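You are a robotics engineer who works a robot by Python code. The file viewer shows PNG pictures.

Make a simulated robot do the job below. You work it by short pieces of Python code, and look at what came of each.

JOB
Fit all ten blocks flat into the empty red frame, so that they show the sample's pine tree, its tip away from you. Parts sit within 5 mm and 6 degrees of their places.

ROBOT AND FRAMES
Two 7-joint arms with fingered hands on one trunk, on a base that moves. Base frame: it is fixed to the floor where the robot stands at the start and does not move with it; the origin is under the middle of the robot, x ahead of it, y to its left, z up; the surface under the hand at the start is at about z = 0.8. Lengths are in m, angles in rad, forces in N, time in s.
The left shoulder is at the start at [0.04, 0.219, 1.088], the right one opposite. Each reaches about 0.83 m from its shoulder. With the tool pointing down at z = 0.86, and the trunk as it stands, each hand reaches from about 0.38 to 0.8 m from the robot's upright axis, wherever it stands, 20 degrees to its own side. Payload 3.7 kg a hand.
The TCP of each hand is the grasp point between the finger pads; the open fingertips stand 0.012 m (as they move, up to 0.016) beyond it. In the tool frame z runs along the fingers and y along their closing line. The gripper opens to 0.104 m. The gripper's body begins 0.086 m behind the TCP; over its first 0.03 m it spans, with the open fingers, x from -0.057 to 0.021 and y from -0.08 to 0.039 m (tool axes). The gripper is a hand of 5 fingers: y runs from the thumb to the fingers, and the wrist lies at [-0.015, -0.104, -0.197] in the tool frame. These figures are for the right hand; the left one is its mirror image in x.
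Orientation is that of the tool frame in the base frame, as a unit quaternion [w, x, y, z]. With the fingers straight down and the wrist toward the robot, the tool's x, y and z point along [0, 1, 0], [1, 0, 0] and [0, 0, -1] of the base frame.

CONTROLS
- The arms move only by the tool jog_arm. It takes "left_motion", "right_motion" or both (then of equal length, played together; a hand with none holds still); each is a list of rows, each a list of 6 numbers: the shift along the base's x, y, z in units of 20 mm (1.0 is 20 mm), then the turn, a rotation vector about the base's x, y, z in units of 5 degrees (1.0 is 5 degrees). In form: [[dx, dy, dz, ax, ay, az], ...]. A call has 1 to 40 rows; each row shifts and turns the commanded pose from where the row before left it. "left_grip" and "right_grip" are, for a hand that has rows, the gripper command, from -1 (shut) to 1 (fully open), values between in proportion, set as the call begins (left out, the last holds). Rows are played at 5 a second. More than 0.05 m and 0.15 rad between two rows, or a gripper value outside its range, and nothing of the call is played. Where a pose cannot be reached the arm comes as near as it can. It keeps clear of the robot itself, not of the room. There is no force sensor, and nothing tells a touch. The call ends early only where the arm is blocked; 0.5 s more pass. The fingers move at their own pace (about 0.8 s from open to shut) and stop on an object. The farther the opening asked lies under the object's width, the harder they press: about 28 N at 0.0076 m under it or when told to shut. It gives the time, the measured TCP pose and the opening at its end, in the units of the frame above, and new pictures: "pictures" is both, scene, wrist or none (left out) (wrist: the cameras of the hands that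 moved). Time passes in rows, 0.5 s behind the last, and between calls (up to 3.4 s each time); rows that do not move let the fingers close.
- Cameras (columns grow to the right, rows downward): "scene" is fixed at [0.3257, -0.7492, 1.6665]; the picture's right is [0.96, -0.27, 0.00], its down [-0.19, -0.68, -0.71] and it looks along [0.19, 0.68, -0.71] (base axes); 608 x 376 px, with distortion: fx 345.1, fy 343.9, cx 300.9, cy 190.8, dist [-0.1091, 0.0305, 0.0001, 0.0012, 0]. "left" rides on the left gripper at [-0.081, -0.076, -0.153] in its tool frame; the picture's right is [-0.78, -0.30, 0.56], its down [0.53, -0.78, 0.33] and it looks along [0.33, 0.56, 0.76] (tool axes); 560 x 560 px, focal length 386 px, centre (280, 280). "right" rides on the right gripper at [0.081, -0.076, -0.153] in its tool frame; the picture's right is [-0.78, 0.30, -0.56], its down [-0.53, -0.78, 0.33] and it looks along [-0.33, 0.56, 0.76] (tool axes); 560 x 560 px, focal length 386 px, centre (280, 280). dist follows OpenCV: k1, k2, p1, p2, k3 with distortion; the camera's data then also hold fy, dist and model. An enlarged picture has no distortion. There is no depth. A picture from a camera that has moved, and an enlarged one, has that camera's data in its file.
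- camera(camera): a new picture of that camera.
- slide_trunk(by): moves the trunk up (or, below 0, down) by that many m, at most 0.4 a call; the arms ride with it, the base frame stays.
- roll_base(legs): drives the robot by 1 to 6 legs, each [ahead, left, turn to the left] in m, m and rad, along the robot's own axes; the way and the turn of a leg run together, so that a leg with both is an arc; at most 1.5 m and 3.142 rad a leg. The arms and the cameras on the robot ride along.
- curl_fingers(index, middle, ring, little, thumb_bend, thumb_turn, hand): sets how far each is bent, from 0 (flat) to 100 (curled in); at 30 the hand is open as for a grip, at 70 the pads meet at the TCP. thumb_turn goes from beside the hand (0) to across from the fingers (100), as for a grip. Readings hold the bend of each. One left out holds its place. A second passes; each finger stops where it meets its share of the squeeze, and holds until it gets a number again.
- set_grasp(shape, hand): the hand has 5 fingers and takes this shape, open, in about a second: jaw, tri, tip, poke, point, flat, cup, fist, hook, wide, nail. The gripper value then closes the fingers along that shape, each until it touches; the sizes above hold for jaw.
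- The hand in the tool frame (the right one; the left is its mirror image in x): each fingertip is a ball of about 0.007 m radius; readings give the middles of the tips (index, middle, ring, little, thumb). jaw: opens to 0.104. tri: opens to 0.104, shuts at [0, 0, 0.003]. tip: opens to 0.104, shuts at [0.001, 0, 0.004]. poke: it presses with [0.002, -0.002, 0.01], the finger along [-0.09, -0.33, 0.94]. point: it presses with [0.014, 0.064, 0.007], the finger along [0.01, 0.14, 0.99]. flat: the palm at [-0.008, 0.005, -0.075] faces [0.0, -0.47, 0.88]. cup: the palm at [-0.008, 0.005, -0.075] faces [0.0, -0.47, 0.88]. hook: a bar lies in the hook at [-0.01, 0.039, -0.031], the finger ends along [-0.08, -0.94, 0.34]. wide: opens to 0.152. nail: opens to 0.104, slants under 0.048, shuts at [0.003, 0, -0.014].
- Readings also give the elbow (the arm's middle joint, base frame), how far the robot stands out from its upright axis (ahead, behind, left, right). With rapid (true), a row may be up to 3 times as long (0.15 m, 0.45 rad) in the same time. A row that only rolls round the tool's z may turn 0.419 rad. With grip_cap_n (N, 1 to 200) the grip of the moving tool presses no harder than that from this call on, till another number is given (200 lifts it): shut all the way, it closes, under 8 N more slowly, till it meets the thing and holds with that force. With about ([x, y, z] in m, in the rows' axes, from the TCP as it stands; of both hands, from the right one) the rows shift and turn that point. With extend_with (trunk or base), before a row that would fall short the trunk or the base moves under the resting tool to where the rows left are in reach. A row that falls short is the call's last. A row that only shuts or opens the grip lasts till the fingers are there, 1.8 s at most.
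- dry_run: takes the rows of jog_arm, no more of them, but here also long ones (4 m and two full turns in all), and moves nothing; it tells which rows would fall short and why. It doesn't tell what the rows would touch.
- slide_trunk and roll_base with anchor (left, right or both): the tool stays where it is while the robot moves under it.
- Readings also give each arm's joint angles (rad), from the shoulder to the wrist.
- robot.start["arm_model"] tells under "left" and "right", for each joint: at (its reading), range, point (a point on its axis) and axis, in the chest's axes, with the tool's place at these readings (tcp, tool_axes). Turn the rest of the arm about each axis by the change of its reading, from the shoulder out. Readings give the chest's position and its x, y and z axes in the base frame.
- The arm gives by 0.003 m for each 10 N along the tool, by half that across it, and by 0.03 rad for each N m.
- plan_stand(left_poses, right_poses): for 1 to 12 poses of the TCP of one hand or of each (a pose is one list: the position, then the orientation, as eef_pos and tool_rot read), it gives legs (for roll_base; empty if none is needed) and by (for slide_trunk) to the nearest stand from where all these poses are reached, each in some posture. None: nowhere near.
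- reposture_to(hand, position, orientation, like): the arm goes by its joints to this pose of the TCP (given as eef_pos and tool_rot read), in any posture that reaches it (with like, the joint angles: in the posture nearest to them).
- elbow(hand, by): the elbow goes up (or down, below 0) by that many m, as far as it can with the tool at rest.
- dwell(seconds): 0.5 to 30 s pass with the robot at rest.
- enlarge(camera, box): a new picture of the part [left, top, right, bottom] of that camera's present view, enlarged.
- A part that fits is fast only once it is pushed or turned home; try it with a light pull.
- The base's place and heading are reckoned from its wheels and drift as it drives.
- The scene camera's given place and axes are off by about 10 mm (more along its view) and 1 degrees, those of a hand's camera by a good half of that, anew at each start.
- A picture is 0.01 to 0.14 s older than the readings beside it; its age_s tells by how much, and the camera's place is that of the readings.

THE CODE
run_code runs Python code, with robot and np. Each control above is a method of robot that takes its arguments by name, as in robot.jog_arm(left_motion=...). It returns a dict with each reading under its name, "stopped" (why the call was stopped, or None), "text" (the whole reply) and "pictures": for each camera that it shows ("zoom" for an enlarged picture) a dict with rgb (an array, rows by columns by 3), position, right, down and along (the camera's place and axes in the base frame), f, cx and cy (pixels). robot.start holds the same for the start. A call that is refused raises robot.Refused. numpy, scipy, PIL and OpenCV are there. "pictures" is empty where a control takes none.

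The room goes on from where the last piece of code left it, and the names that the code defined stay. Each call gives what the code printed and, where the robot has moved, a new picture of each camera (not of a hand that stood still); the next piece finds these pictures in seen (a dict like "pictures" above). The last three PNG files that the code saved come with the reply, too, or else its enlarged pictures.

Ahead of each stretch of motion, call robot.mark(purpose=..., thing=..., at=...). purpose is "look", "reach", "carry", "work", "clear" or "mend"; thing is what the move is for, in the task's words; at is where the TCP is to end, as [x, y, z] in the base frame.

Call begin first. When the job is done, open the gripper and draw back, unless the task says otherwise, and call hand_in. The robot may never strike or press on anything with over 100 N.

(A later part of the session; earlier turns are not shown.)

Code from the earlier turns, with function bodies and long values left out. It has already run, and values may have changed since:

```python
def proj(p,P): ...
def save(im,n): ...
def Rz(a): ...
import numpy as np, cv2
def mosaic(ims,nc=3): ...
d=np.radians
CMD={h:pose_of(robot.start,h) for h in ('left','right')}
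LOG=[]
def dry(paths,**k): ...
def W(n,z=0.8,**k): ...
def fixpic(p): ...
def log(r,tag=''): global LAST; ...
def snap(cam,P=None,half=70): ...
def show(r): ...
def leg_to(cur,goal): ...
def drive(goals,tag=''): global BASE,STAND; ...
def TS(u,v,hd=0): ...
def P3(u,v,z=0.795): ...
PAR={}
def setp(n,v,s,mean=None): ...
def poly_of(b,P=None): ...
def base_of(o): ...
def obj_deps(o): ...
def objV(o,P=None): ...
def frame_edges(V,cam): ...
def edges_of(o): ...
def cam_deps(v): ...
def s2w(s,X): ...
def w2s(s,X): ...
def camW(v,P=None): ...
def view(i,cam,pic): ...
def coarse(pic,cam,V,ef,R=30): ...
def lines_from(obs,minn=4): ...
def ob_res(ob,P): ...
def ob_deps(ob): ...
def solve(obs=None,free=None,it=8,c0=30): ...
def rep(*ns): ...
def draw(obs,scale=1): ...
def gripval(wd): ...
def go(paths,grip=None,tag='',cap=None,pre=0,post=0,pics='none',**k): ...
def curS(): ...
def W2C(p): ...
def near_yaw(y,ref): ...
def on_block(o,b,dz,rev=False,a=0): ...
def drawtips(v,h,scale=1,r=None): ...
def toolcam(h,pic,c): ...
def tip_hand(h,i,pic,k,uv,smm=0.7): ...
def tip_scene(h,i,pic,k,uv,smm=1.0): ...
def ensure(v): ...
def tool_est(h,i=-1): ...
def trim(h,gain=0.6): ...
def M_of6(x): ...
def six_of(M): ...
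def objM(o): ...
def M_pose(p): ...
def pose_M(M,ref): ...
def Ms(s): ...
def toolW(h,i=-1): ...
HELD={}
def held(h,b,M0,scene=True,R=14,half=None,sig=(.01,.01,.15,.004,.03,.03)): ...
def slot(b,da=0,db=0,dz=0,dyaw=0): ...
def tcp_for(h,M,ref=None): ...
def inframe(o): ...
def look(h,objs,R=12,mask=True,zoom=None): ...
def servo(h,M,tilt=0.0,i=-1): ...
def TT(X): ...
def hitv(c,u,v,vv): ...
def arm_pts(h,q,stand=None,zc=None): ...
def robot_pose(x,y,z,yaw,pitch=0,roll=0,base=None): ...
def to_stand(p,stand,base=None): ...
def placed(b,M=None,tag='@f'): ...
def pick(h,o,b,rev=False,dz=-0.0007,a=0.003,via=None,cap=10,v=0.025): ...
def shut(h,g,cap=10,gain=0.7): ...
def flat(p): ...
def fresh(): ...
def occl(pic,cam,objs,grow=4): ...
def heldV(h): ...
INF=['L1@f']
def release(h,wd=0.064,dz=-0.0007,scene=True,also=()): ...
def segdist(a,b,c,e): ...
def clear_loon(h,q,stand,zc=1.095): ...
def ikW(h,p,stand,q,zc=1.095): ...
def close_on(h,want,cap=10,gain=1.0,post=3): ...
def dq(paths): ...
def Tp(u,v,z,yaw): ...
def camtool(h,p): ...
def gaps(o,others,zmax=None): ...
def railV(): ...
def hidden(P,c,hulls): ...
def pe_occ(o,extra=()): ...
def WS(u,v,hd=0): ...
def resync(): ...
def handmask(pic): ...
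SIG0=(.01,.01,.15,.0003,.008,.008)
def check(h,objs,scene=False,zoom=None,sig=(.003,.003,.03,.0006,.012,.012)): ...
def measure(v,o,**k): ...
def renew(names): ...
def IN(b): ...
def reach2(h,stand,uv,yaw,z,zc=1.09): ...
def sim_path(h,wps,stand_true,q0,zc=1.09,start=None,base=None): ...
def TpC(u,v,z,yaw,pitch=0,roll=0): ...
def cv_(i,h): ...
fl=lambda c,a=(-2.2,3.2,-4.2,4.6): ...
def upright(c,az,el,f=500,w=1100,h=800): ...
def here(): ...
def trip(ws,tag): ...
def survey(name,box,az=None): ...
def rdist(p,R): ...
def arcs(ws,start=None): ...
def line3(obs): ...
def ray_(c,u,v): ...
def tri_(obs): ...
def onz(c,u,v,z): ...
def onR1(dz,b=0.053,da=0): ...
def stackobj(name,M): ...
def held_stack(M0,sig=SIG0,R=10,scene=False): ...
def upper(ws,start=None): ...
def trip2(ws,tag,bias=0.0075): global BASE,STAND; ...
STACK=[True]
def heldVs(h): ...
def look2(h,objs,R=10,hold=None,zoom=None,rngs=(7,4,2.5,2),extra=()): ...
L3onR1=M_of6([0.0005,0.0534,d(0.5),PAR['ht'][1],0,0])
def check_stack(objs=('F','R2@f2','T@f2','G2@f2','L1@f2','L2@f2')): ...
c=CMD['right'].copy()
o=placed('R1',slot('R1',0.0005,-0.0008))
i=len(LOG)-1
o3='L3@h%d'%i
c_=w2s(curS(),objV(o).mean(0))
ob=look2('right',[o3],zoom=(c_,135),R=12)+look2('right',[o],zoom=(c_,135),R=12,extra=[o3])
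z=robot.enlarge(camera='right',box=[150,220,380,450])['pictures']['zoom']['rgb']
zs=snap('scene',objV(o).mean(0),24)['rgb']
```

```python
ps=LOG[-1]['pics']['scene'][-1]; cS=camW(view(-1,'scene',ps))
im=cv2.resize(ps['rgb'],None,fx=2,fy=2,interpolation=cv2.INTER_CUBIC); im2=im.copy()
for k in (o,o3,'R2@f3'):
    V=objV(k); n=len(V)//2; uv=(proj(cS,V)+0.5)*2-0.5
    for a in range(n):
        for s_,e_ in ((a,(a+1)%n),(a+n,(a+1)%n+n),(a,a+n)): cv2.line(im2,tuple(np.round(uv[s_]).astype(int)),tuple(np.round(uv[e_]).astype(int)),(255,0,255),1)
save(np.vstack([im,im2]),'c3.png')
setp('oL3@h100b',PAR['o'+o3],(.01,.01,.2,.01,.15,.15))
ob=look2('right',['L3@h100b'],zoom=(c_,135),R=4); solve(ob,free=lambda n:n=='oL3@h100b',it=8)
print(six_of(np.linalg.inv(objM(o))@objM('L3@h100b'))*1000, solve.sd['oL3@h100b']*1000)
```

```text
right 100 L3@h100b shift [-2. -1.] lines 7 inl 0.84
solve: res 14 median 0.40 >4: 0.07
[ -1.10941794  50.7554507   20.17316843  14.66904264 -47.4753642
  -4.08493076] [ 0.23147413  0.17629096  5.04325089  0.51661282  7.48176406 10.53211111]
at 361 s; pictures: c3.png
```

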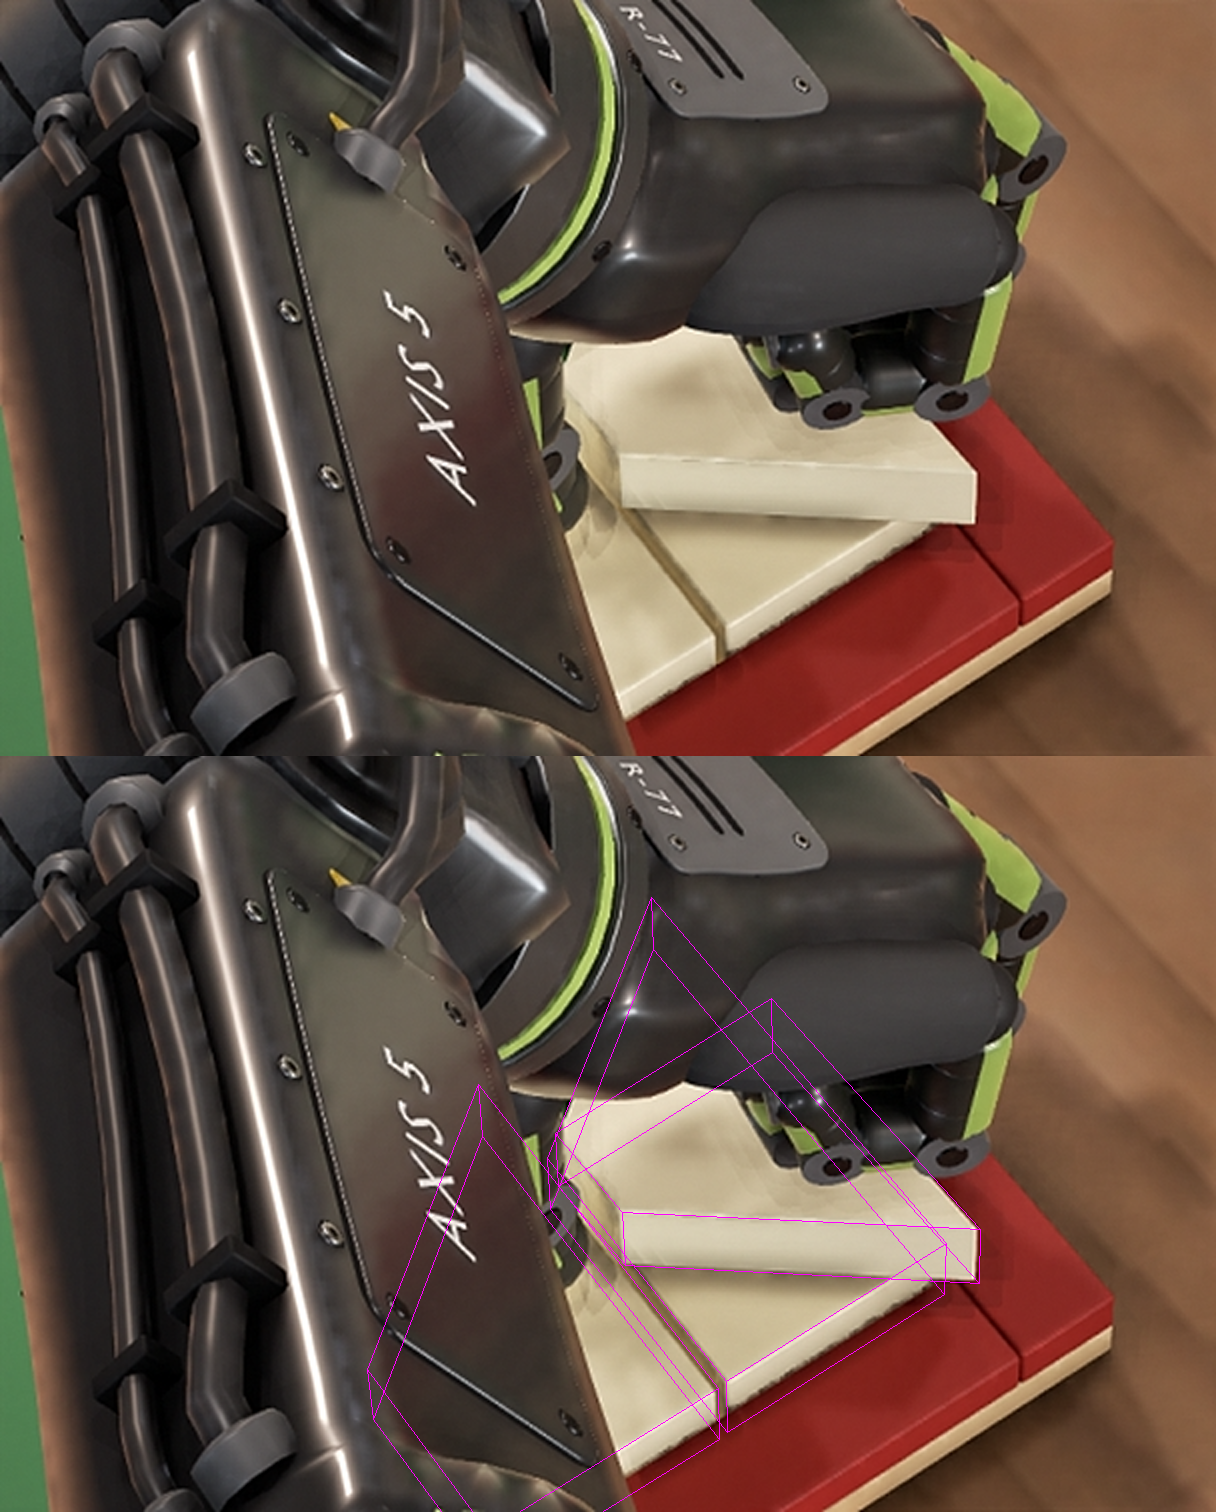

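```python
setp('oL3@h100c',PAR['o'+o3],(.01,.01,.2,.004,.02,.02))
ob=look2('right',['L3@h100c'],zoom=(c_,135),R=4)
ob+=look2('scene',['L3@h100c'],zoom=(objV(o).mean(0),24),R=5,rngs=(4,3,2.5))
solve(ob,free=lambda n:n=='oL3@h100c',it=8)
print(six_of(np.linalg.inv(objM(o))@objM('L3@h100c'))*1000, solve.sd['oL3@h100c']*1000)
save(mosaic(draw(ob,1.4)),'c2.png')
want=W2C(on_block('L3@h100c',-0.015,-0.0007,a=0.002))
now=pose_M(np.linalg.inv(Ms(curS()))@toolW('right'),CMD['right'][3]); want[3]=near_yaw(want[3],now[3])
print('tool minus wanted (a,b,z) mm',(Rz(-now[3])@(now-want)[:3]*1000).round(1),np.degrees(now[3:]-want[3:]).round(2))
```

```text
right 100 L3@h100c shift [-2. -1.] lines 7 inl 0.84
scene 100 L3@h100c shift [-2. -2.] lines 7 inl 0.85
solve: res 28 median 0.70 >4: 0.07
[ -1.61168161  52.02411662   6.43004725  17.01087135 -32.84491432
  -4.59901226] [0.08353549 0.08971621 2.55325786 0.14995077 6.4107596  5.51686593]
tool minus wanted (a,b,z) mm [ 0.2  0.4 -6.4] [-0.44 -0.07 -0.01]
at 361 s; pictures: c2.png
```

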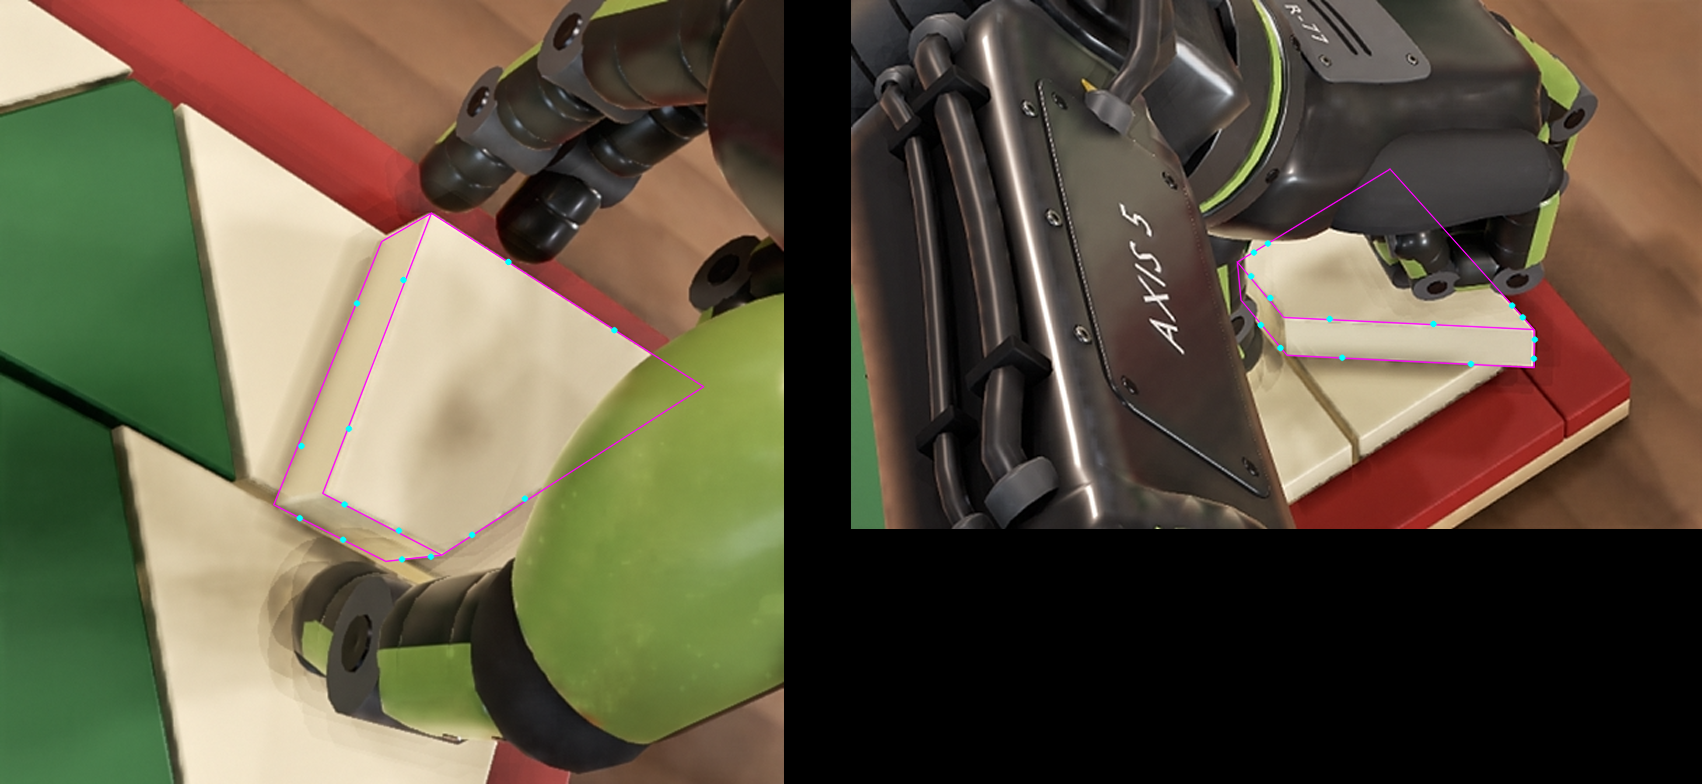

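```python
x=PAR['oL3@h100c'].copy(); x[3]=PAR['zt'][0]+PAR['fd'][3]+PAR['ht'][1]; x[4:]=0; setp('oL3@h100d',x,SIG0)
want=W2C(on_block('L3@h100d',-0.0155,-0.0007,a=0.0015)); want[3]=near_yaw(want[3],now[3])
c=CMD['right'].copy(); c[:4]+=(want-now)[:4]; print((c-CMD['right'])*1000)
robot.mark(purpose='reach',thing='cream block of the third row, left',at=[float(v) for v in c[:3]])
r=go({'right':[c]},tag='up to L3',v=0.006)
snap('right')
r=close_on('right',want,cap=9)
snap('right')
ob=held('right','L3',objM('L3@h100d'),scene=True,sig=SIG0)
save(mosaic(draw(ob,1.3)),'c1.png')
```

```text
[-0.1903559  -1.13060507  5.83561657  7.61123623  0.          0.        ]
up to L3 2 rows
t 361.4 stopped None base [-0.1034, -0.4813, 0.469] chest z 1.0838
  left [ 0.1565 -0.0676  1.1498] [26.9 14.8 -0.2] err mm [-0.3  1.1  0.7] deg [-0.01 -0.04 -0.03] w 0.0401 elbow [-0.216, 0.0205, 1.2043] q [2.53, 1.14, -1.77, 2.14, 1.51, -1.43, 1.01]
  right [ 0.4272 -0.2771  0.8418] [26.4 -0.3 -0. ] err mm [ 0.7 -0.3 -0.7] deg [-0.21 -0.26 -0.02] w 0.0626 elbow [0.3448, -0.6226, 1.1137] q [1.71, 0.41, -1.89, 1.63, 1.02, -1.13, 1.43]
tool minus wanted (a,b,z) mm [-0.7 -0.3 -1.2] [-0.41 -0.06  0.11]
close 1 rows
t 362.7 stopped None base [-0.1034, -0.4813, 0.469] chest z 1.0838
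  left [ 0.1565 -0.0676  1.1498] [26.9 14.8 -0.2] err mm [-0.3  1.1  0.7] deg [-0.01 -0.04 -0.03] w 0.0401 elbow [-0.216, 0.0205, 1.2043] q [2.53, 1.14, -1.77, 2.14, 1.51, -1.43, 1.01]
  right [ 0.4273 -0.2765  0.8442] [26.9 -0.2  0. ] err mm [ 0.3 -0.3  0.5] deg [-0.11 -0.16  0.04] w 0.0451 elbow [0.344, -0.6222, 1.1177] q [1.71, 0.41, -1.89, 1.62, 1.02, -1.12, 1.42]
[[0.0088, 0.0293, 0.0041], [-0.0093, 0.0288, 0.0049], [-0.0249, -0.0071, -0.057], [-0.0364, -0.0081, -0.0626], [-0.0004, -0.0325, 0.0024]] [53.0, 53.0, 96.0, 97.0, 52.0, 100.0]
right 102 L3@h102 shift [ 8. -4.] lines 6 inl 0.85
solve: res 12 median 1.03 >4: 0.00
scene 102 L3@h102 shift [-4. -3.] lines 5 inl 0.87
solve: res 22 median 0.61 >4: 0.14
in hand L3 a,b,z mm [ -1.6  16.2 -15.4] yaw,rx,ry [-0.64 -1.3  -0.17] sd [0.1 0.1 2.8 0.1 5.2 6.1]
at 363 s; pictures: scene, right, c1.png
```

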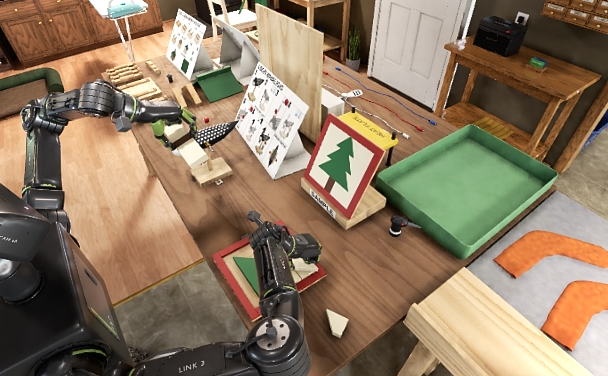

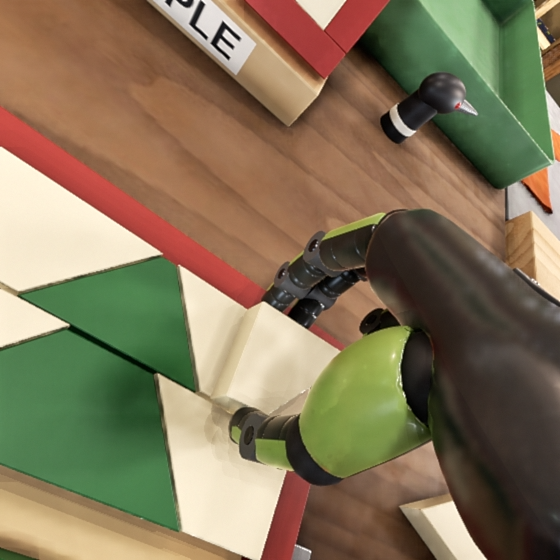

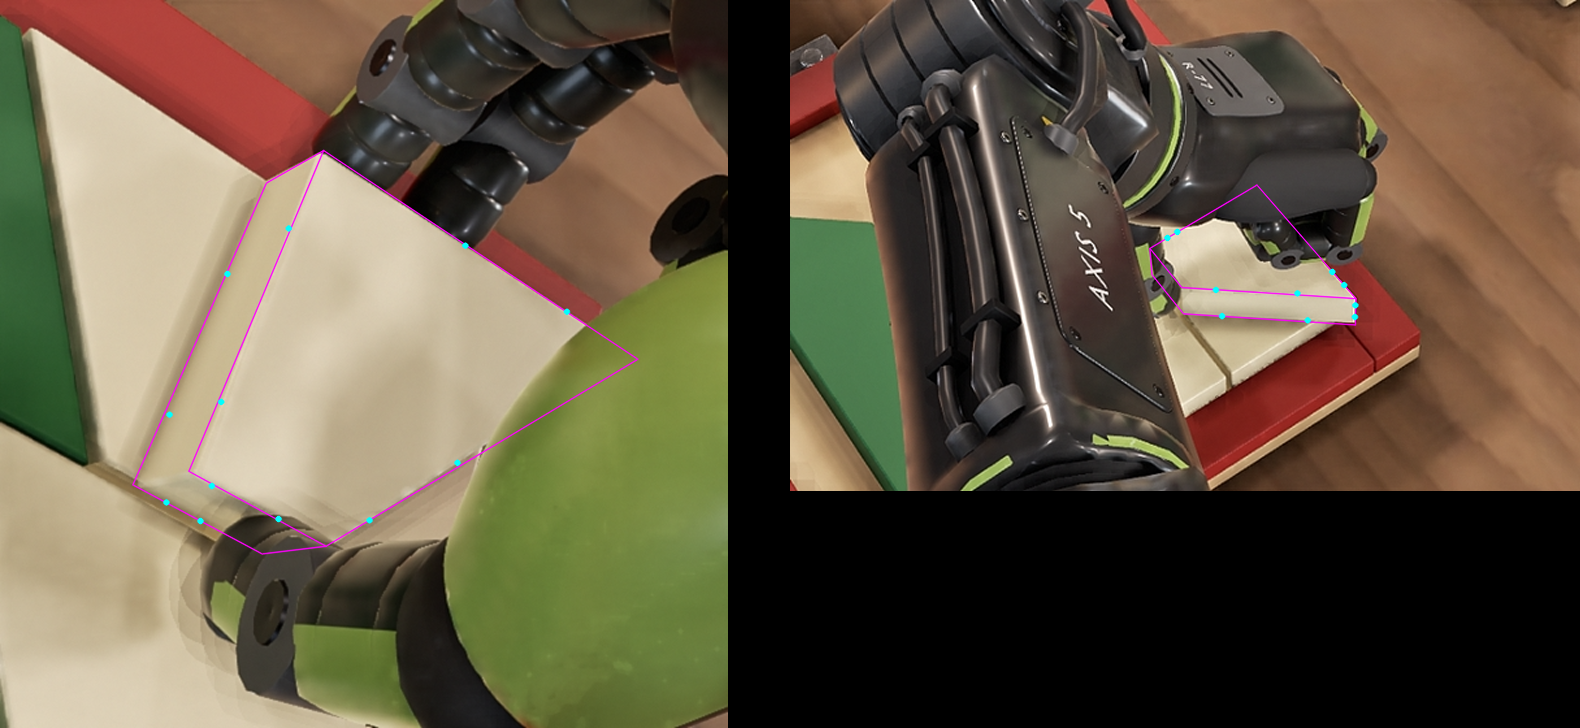

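```python
HELD['right']=('L3',np.linalg.inv(M_pose(np.zeros(6)))@M_of6([-0.0016,0.016,d(-0.3),-0.0163,0,0]),HELD['right'][2])
t=tcp_for('right',slot('L3',-0.0228,0.0,0.025)); t[4:]=0
up=CMD['right'].copy(); up[2]+=0.022; up[:2]+=0.05*(t-up)[:2]
ab=t.copy(); ab[2]+=0.014
print(dq({'right':[up,ab,t]}))
tf=tcp_for('right',slot('L3',-0.0228,0,0))
robot.mark(purpose='carry',thing='cream block of the third row, left, into the frame',at=[float(x) for x in tf[:3]])
r=go({'right':[up,ab,t]},tag='over L3 place',v=0.03,blend=0.015)
snap('right')
ob=look2('right',['F','G3@f','L2@f2','L1@f3'],hold='right',R=6); ob=[o for o in ob if o]
solve(it=5,c0=8)
ob+=held('right','L3',toolW('right')@HELD['right'][1],scene=False,sig=(.003,.003,.03,.0006,.012,.012),R=6)
for k in INF: inframe(k)
inframe(HELD['right'][2]); gaps(HELD['right'][2],INF); print('tool err',((tool_est('right')-CMD['right'])*1000).round(1))
save(mosaic(draw(ob,1.4)),'c1.png')
```

```text
every row is in reach right 
over L3 place 10 rows
t 365.2 stopped None base [-0.1034, -0.4813, 0.469] chest z 1.0858
  left [ 0.1567 -0.0677  1.1497] [26.9 14.8 -0.2] err mm [-0.1  1.   0.6] deg [-0.01 -0.04 -0.03] w 0.0402 elbow [-0.2156, 0.0225, 1.2068] q [2.53, 1.14, -1.77, 2.15, 1.51, -1.43, 1.01]
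  right [ 0.2538 -0.1994  0.8521] [26.9 -0.3 -0. ] err mm [-0.5  0.7  0.5] deg [ 0.28 -0.26 -0.02] w 0.0431 elbow [0.3053, -0.5111, 1.126] q [1.72, 0.04, -1.82, 1.76, 1.03, -1.42, 1.82]
right 103 F shift [-1. -1.] lines 7 inl 0.97
right 103 G3@f shift [-1. -2.] lines 4 inl 0.87
right 103 L2@f2 shift [-1.  0.] lines 4 inl 1.00
right 103 L1@f3 shift [-1. -1.] lines 4 inl 0.95
solve: res 2086 median 0.48 >4: 0.02
right 103 L3@h103 shift [ 1. -4.] lines 6 inl 0.89
solve: res 12 median 0.34 >4: 0.00
solve: res 12 median 0.34 >4: 0.00
in hand L3 a,b,z mm [ -1.1  16.2 -15.8] yaw,rx,ry [ 0.12  0.31 -0.26] sd [0.2 0.1 3.3 0.3 5.8 7.5]
L1@f3 off centred place: da 1.9 db 0.2 dz 0.0 mm, yaw 0.00, tilt 0.00 0.00
L2@f2 off centred place: da -0.0 db -0.9 dz 0.0 mm, yaw 0.69, tilt 0.00 0.00
T@f3 off centred place: da 0.9 db 1.1 dz 0.0 mm, yaw 0.11, tilt 0.00 0.00
R2@f3 off centred place: da 0.0 db -0.9 dz 0.0 mm, yaw -0.26, tilt 0.00 0.00
G2@f3 off centred place: da -1.0 db -1.7 dz 0.0 mm, yaw 0.29, tilt 0.00 0.00
G3@f off centred place: da -24.2 db -0.6 dz 0.0 mm, yaw 0.07, tilt 0.00 0.00
R1@f off centred place: da 1.8 db -0.0 dz 0.0 mm, yaw 0.11, tilt 0.00 0.00
L3@h103 off centred place: da -23.1 db 0.3 dz 27.0 mm, yaw 0.71, tilt 0.29 -0.05
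gaps L3@h103 {'G3@f': 1.6, 'left': 1.3}
tool err [-0.7  0.4  1.   5.4 -4.1 -0.8]
at 365 s; pictures: scene, right, c1.png
```

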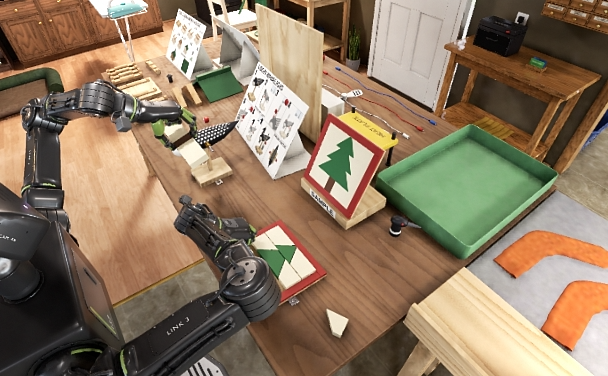

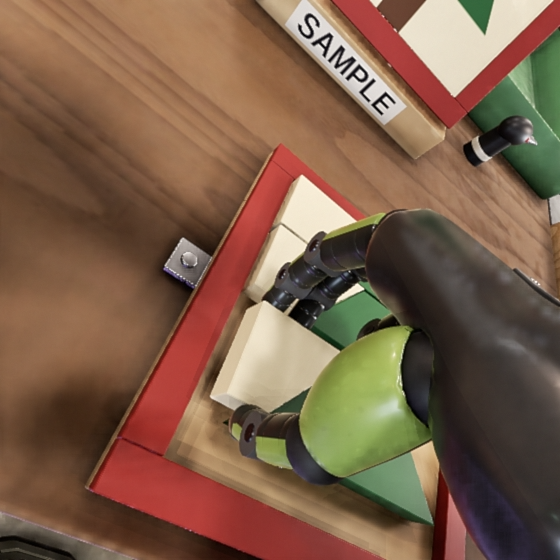

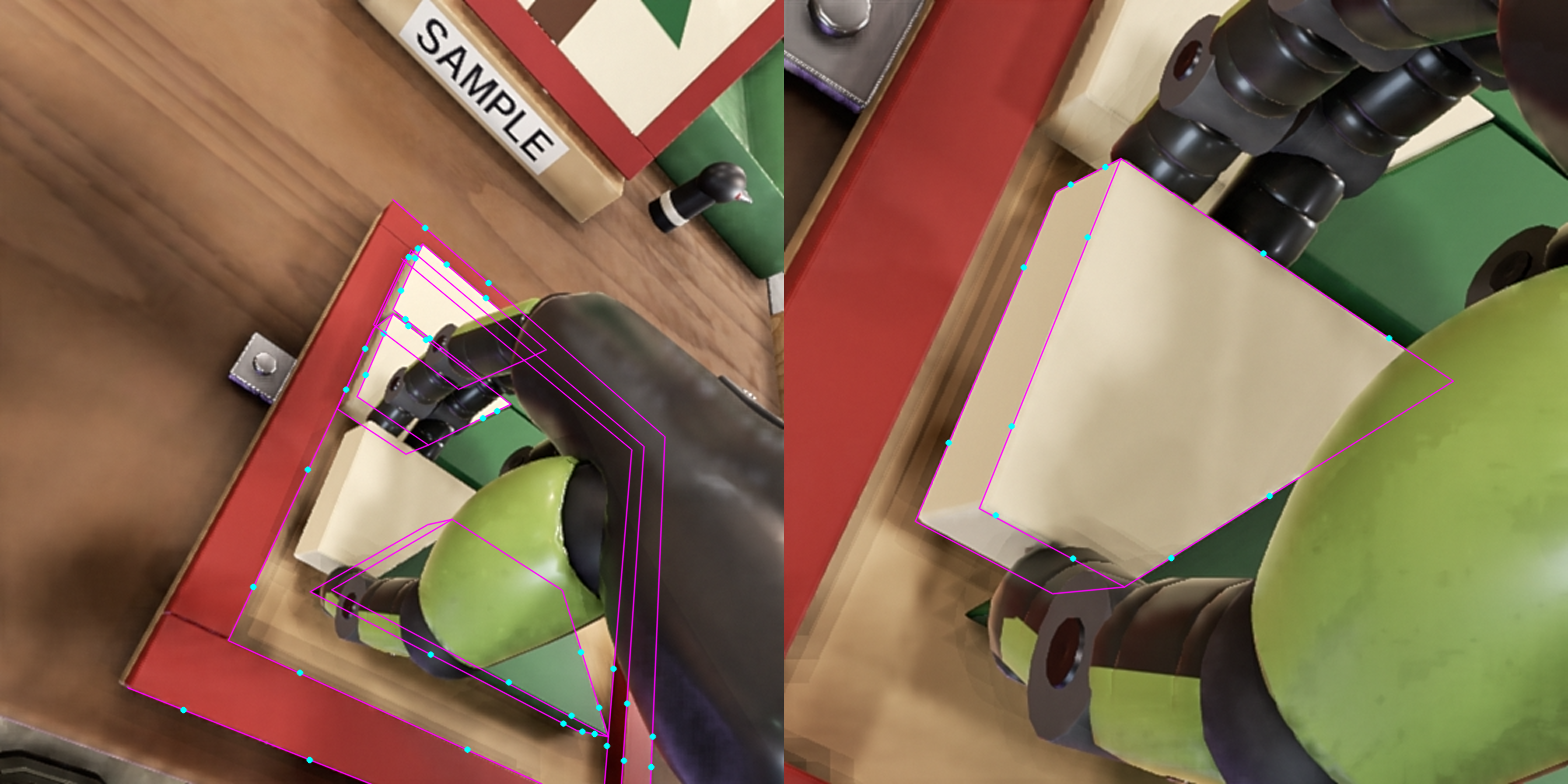

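```python
c=servo('right',slot('L3',-0.0233,0.0003,0.0008)); print((c-CMD['right'])*1000)
m=c.copy(); m[2]+=0.02
r=go({'right':[m,c]},tag='lower L3',v=0.008,blend=0.003)
snap('right')
ob=look2('right',['F','G3@f','L2@f2','L1@f3'],hold='right',R=6); ob=[o for o in ob if o]
solve(it=5,c0=8)
ob+=held('right','L3',toolW('right')@HELD['right'][1],scene=False,sig=(.002,.002,.02,.0005,.008,.008),R=4)
inframe('G3@f'); inframe(HELD['right'][2]); gaps(HELD['right'][2],INF); print('tool err',((tool_est('right')-CMD['right'])*1000).round(1))
save(mosaic(draw(ob,1.4)),'c1.png')
```

```text
[ -0.13842214  -0.08934086 -26.18459073 -12.37418851  -0.
   0.        ]
lower L3 4 rows
t 366.4 stopped None base [-0.1034, -0.4813, 0.469] chest z 1.0851
  left [ 0.1565 -0.0675  1.1496] [26.9 14.8 -0.2] err mm [-0.3  1.2  0.5] deg [-0.01 -0.04 -0.03] w 0.0402 elbow [-0.2156, 0.0225, 1.2068] q [2.53, 1.14, -1.77, 2.15, 1.5, -1.43, 1.02]
  right [ 0.2546 -0.1993  0.8261] [25.9 -0.3 -0.2] err mm [0.5 0.9 0.7] deg [-0.03 -0.29 -0.18] w 0.0432 elbow [0.3048, -0.5028, 1.1141] q [1.68, 0.02, -1.87, 1.73, 0.98, -1.4, 1.86]
right 104 F shift [-1. -3.] lines 5 inl 0.96
right 104 G3@f shift [ 3. -1.] lines 3 inl 0.91
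right 104 L2@f2 shift [ 0. -2.] lines 4 inl 0.97
right 104 L1@f3 shift [ 0. -2.] lines 3 inl 0.94
solve: res 2128 median 0.48 >4: 0.02
right 104 L3@h104 shift [-1.  0.] lines 5 inl 0.83
solve: res 10 median 1.64 >4: 0.30
solve: res 10 median 1.65 >4: 0.30
in hand L3 a,b,z mm [ -0.7  14.9 -16.4] yaw,rx,ry [ 1.58 -0.24 -0.12] sd [0.2 0.2 5.3 0.5 7.6 7.2]
G3@f off centred place: da -24.2 db -0.7 dz 0.0 mm, yaw 0.01, tilt 0.00 0.00
L3@h104 off centred place: da -21.0 db -1.0 dz 0.9 mm, yaw 1.12, tilt -0.32 0.22
gaps L3@h104 {'G2@f3': 18.9, 'G3@f': 1.8, 'left': 2.4}
tool err [ 0.8  1.   1.7 -1.1 -4.7 -1.8]
at 366 s; pictures: scene, right, c1.png
```

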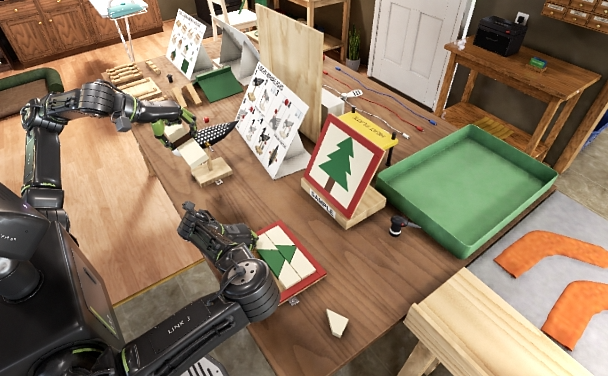

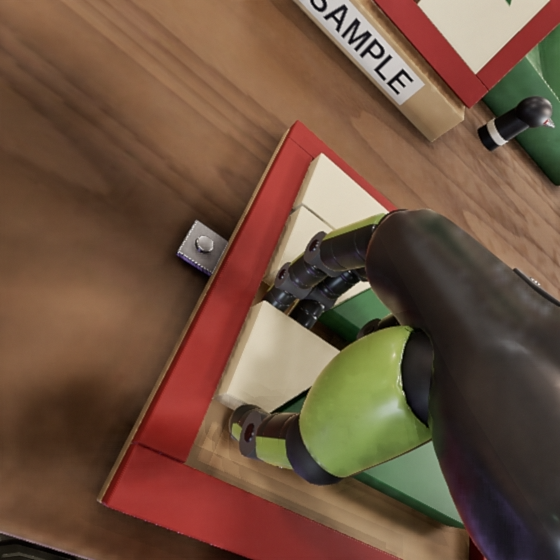

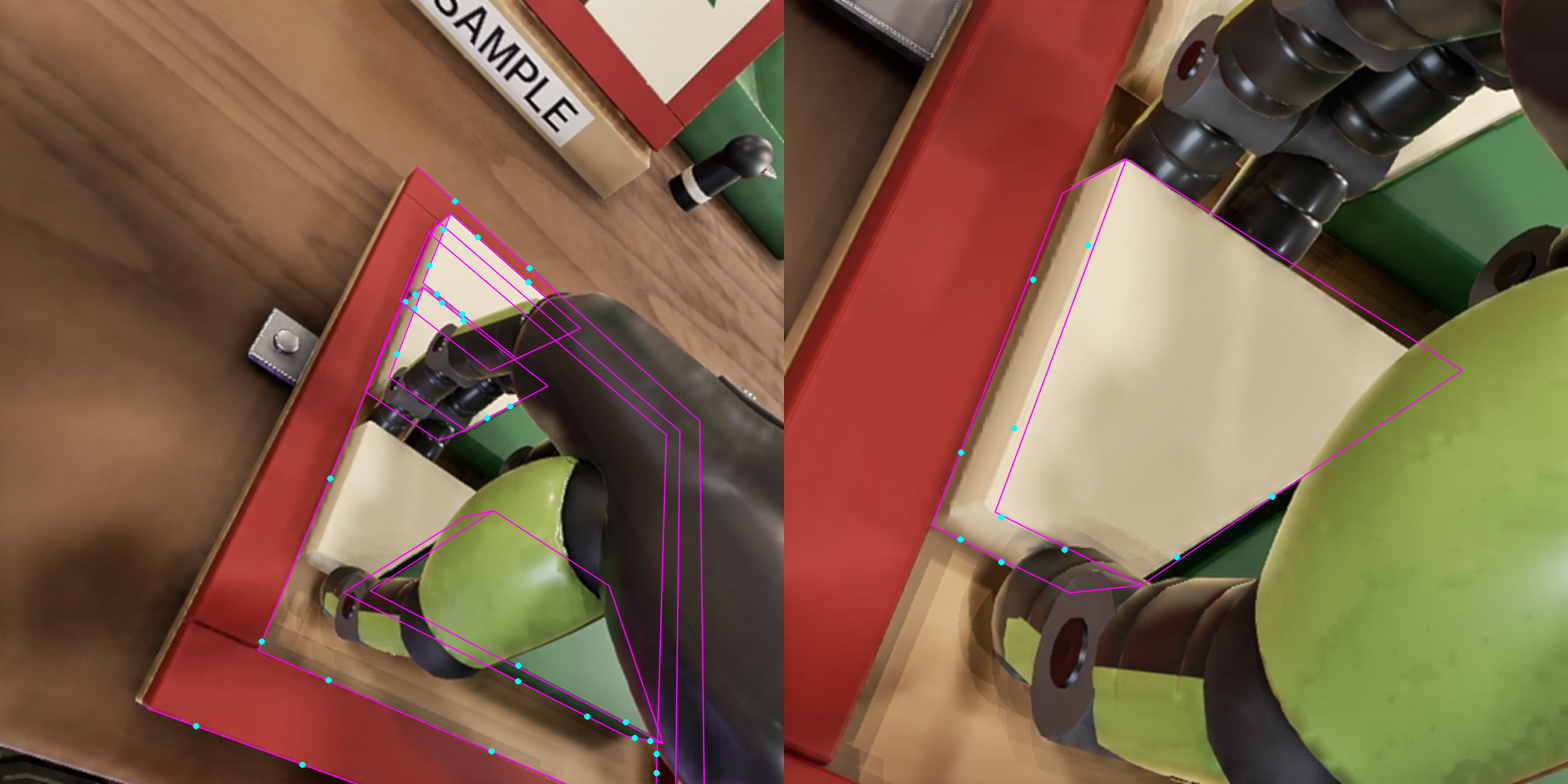

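```python
HELD['right']=('L3',np.linalg.inv(toolW('right',103))@objM('L3@h103'),'L3@h103')
Mrel=toolW('right')@HELD['right'][1]
c=CMD['right'].copy(); c[2]-=0.0008
robot.mark(purpose='clear',thing='cream block of the third row, left',at=[float(x) for x in c[:3]+[0,0,0.04]])
r=go({'right':[c]},grip={'right':0.056},post=1,tag='release L3'); HELD.pop('right')
o=placed('L3',Mrel); INF.append(o)
snap('right'); ob=look2('right',['F',o,'G3@f'],R=6); solve(it=5,c0=8); inframe(o); gaps(o,INF)
save(mosaic(draw(ob,1.4)),'c1.png')
g=W2C(on_block('R3',0.0155,-0.0007,a=0.002)); g[3]=near_yaw(g[3],CMD['right'][3]); pre=g.copy(); pre[2]+=0.05
up=CMD['right'].copy(); up[2]+=0.05
print(dq({'right':[up,pre,g]}))
```

```text
release L3 1 rows
t 367.9 stopped None base [-0.1034, -0.4813, 0.469] chest z 1.0859
  left [ 0.1562 -0.0676  1.1499] [26.9 14.8 -0.2] err mm [-0.6  1.1  0.8] deg [-0.01 -0.04 -0.03] w 0.0402 elbow [-0.2156, 0.0225, 1.2068] q [2.52, 1.14, -1.77, 2.15, 1.5, -1.43, 1.02]
  right [ 0.2549 -0.1996  0.8262] [26.  -0.1 -0.1] err mm [0.8 0.6 1.6] deg [ 0.06 -0.1  -0.06] w 0.057 elbow [0.3057, -0.5059, 1.1148] q [1.67, 0.02, -1.87, 1.73, 0.98, -1.4, 1.86]
right 105 F shift [ 1. -2.] lines 5 inl 0.98
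right 105 L3@f shift [2. 0.] lines 6 inl 0.93
right 105 G3@f shift [-4. -4.] lines 4 inl 0.92
solve: res 2168 median 0.49 >4: 0.03
L3@f off centred place: da -22.1 db -0.4 dz 0.0 mm, yaw -0.06, tilt 0.00 0.00
gaps L3@f {'G3@f': 1.8, 'left': 2.3}
every row is in reach right
at 368 s; pictures: scene, right, c1.png
```

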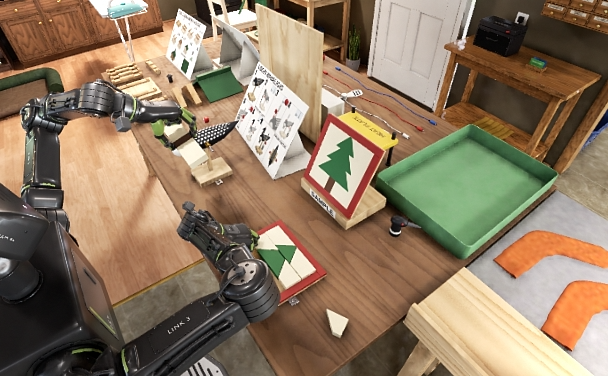

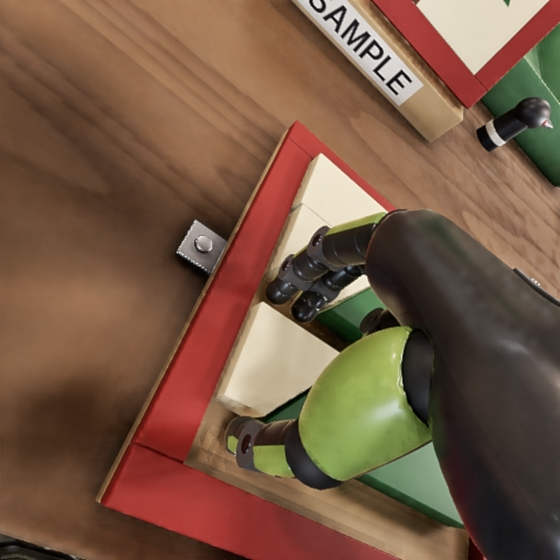

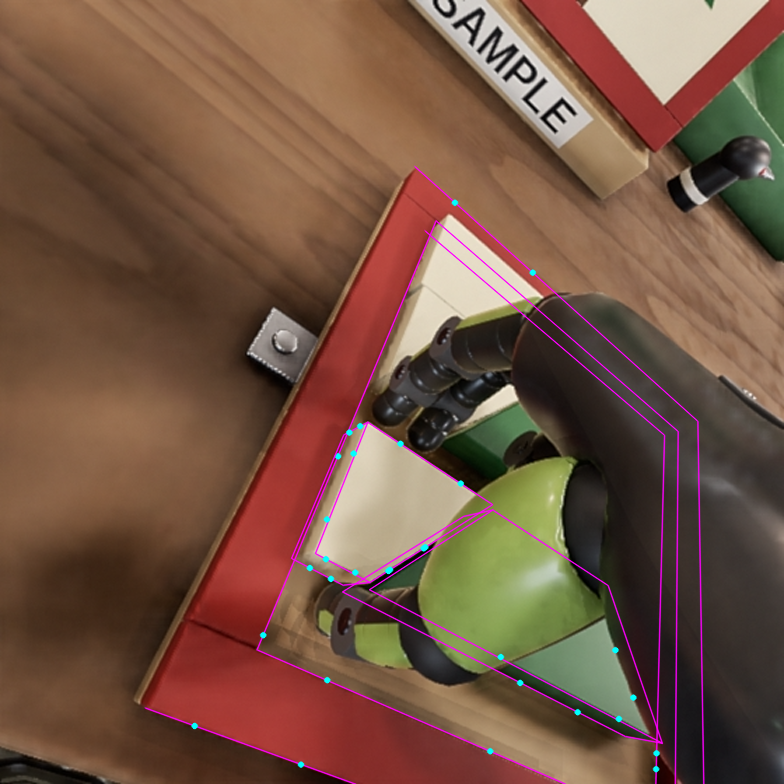

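```python
robot.mark(purpose='reach',thing='cream block of the third row, right',at=[float(x) for x in g[:3]])
up=CMD['right'].copy(); up[2]+=0.06
r=go({'right':[up,pre]},tag='pre R3',v=0.035,blend=0.025)
snap('right'); ob=look2('right',['R3'],R=10); solve(it=5,c0=10); rep('oR3')
renew(['L2','G2'])
fc=np.r_[PAR['oF'][:2],PAR['zt'][0]+0.02]
ob+=look2('scene',['F']+INF,R=2,zoom=(fc,42),rngs=(3,2.5,2)); ob=[o for o in ob if o]; solve(it=5,c0=6)
for k in INF: inframe(k)
save(mosaic(draw(ob,1.5)),'c1.png')
```

```text
pre R3 15 rows
t 371.5 stopped None base [-0.1034, -0.4813, 0.469] chest z 1.0866
  left [ 0.1563 -0.0681  1.1497] [26.9 14.8 -0.2] err mm [-0.5  0.6  0.6] deg [-0.01 -0.04 -0.03] w 0.0403 elbow [-0.2169, 0.0226, 1.2076] q [2.52, 1.14, -1.77, 2.15, 1.5, -1.43, 1.01]
  right [ 0.4973 -0.4619  0.8686] [52.8 -0.   0.1] err mm [0.7 1.3 0. ] deg [ 0.16 -0.04  0.11] w 0.0571 elbow [0.3063, -0.8106, 1.1192] q [1.78, 1.02, -1.92, 1.72, 1.47, -0.76, 0.31]
right 106 R3 shift [0. 0.] lines 6 inl 0.99
solve: res 2180 median 0.49 >4: 0.03
oR3 [ 516.3 -416.9  803.4] +- [0.4 0.3 2.1]
scene 106 F shift [0. 0.] lines 9 inl 1.00
scene 106 L1@f3 shift [0. 0.] lines 4 inl 1.00
scene 106 L2@f4 shift [ 2. -1.] lines 5 inl 0.97
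scene 106 T@f3 shift [2. 0.] lines 3 inl 1.00
scene 106 R2@f3 shift [0. 0.] lines 5 inl 0.96
scene 106 G2@f4 shift [-2. -2.] lines 5 inl 0.98
scene 106 G3@f shift [0. 0.] lines 6 inl 1.00
scene 106 R1@f shift [1. 1.] lines 4 inl 1.00
scene 106 L3@f shift [0. 0.] lines 5 inl 0.96
solve: res 2272 median 0.49 >4: 0.03
L1@f3 off centred place: da 2.0 db 0.5 dz 0.0 mm, yaw -0.10, tilt 0.00 0.00
L2@f4 off centred place: da 1.5 db -1.0 dz 0.0 mm, yaw -0.19, tilt 0.00 0.00
T@f3 off centred place: da 1.5 db 0.9 dz 0.0 mm, yaw 0.02, tilt 0.00 0.00
R2@f3 off centred place: da -0.2 db -0.9 dz 0.0 mm, yaw -0.41, tilt 0.00 0.00
G2@f4 off centred place: da -1.6 db 1.7 dz 0.0 mm, yaw 0.34, tilt 0.00 0.00
G3@f off centred place: da -24.3 db -0.7 dz 0.0 mm, yaw 0.02, tilt 0.00 0.00
R1@f off centred place: da 1.8 db -1.0 dz 0.0 mm, yaw 0.06, tilt 0.00 0.00
L3@f off centred place: da -22.2 db -0.3 dz 0.0 mm, yaw -0.17, tilt 0.00 0.00
at 372 s; pictures: scene, right, c1.png
```

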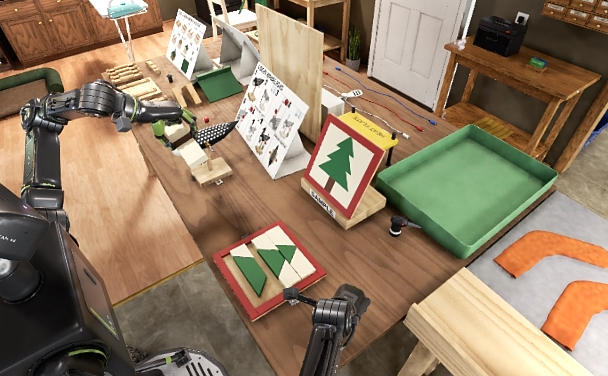

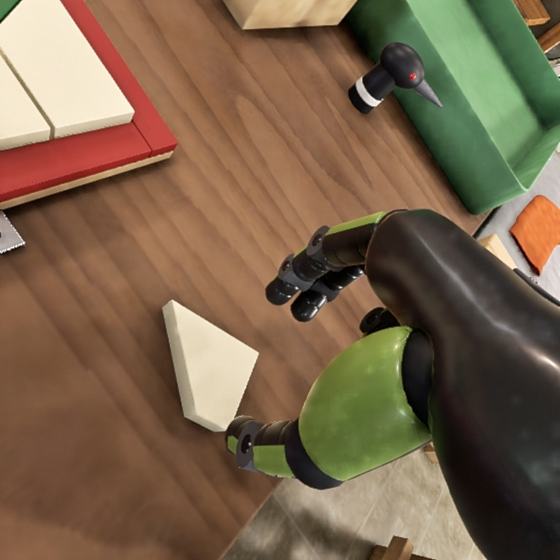

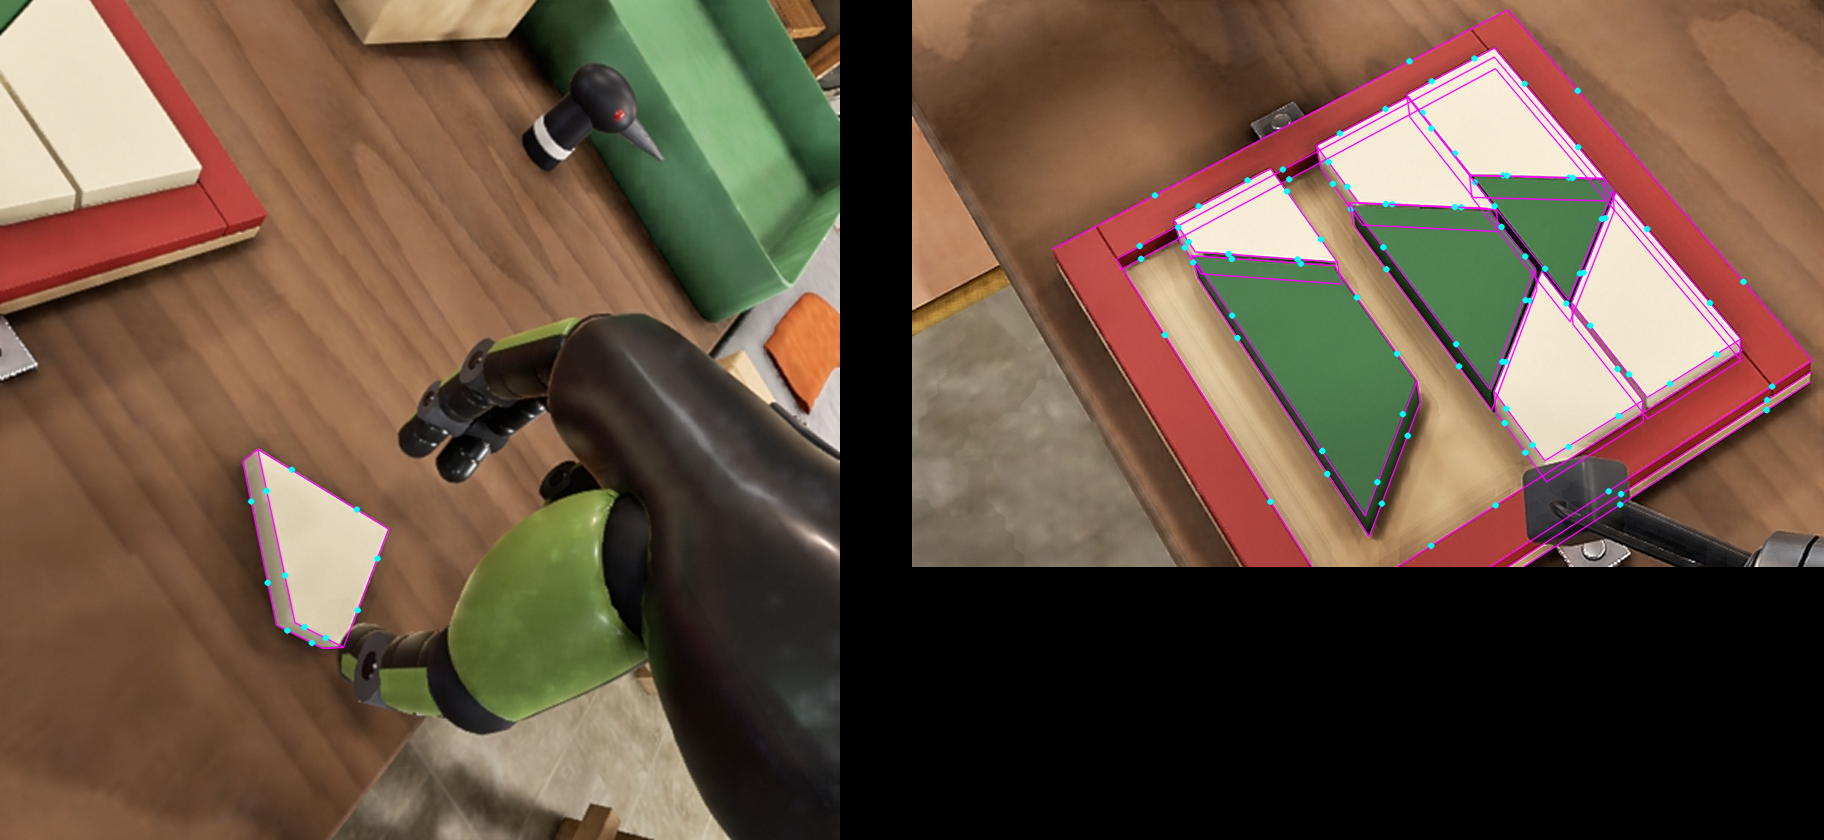

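```python
trim('right',0.8)
g=W2C(on_block('R3',0.015,-0.0007,a=0.002)); g[3]=near_yaw(g[3],CMD['right'][3]); m=g.copy(); m[2]+=0.022
r=go({'right':[m,g]},grip={'right':0.066},tag='down R3',v=0.02,blend=0.02)
snap('right'); ob=look2('right',['R3'],R=8); solve(it=4,c0=8)
want=W2C(on_block('R3',0.015,-0.0007,a=0.002))
now=pose_M(np.linalg.inv(Ms(curS()))@toolW('right'),CMD['right'][3]); want[3]=near_yaw(want[3],now[3])
err=Rz(-now[3])@(now-want)[:3]
assert abs(err).max()<0.004,err
r=close_on('right',want,cap=9)
snap('right')
ob=held('right','R3',objM('R3'),scene=False,sig=SIG0)
save(mosaic(draw(ob,1.3)),'c1.png')
```

```text
trim right [0.7 0.8 0.4] [ 0.12 -0.03  0.12]
down R3 4 rows
t 373.3 stopped None base [-0.1034, -0.4813, 0.469] chest z 1.0868
  left [ 0.1561 -0.0683  1.1498] [26.9 14.8 -0.2] err mm [-0.7  0.4  0.7] deg [-0.01 -0.04 -0.03] w 0.0403 elbow [-0.2173, 0.0208, 1.2098] q [2.52, 1.14, -1.77, 2.15, 1.5, -1.43, 1.02]
  right [ 0.4972 -0.4653  0.8194] [52.3 -0.   0.1] err mm [ 0.3 -1.7  0.9] deg [-0.26 -0.04  0.11] w 0.066 elbow [0.3125, -0.8033, 1.104] q [1.69, 1.0, -1.96, 1.7, 1.37, -0.65, 0.38]
right 107 R3 shift [-1. -1.] lines 8 inl 0.98
solve: res 2288 median 0.49 >4: 0.02
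tool minus wanted (a,b,z) mm [-0.6 -0.4  0.5] [-0.2   0.02  0.16]
close 1 rows
t 374.6 stopped None base [-0.1034, -0.4813, 0.469] chest z 1.0868
  left [ 0.1561 -0.0683  1.1498] [26.9 14.8 -0.2] err mm [-0.7  0.4  0.7] deg [-0.01 -0.04 -0.03] w 0.0403 elbow [-0.2173, 0.0208, 1.2098] q [2.52, 1.14, -1.77, 2.15, 1.5, -1.43, 1.02]
  right [ 0.4959 -0.4619  0.8182] [52.3 -0.1  0.1] err mm [-1.   1.   0.2] deg [-0.46 -0.15  0.07] w 0.0469 elbow [0.3114, -0.8023, 1.1024] q [1.69, 1.0, -1.96, 1.7, 1.36, -0.65, 0.38]
[[0.0079, 0.028, 0.0042], [-0.0095, 0.0289, 0.004], [-0.0253, -0.007, -0.0543], [-0.0359, -0.0081, -0.0618], [0.0005, -0.0355, 0.0022]] [54.0, 53.0, 95.0, 96.0, 49.0, 100.0]
right 108 R3@h108 shift [-3.  4.] lines 7 inl 0.97
solve: res 14 median 0.24 >4: 0.00
solve: res 14 median 0.24 >4: 0.00
in hand R3 a,b,z mm [ -3.2 -15.3 -16.6] yaw,rx,ry [ 0.29 -0.3  -0.03] sd [0.1 0.1 3.5 0.2 5.3 5.9]
at 375 s; pictures: scene, right, c1.png
```

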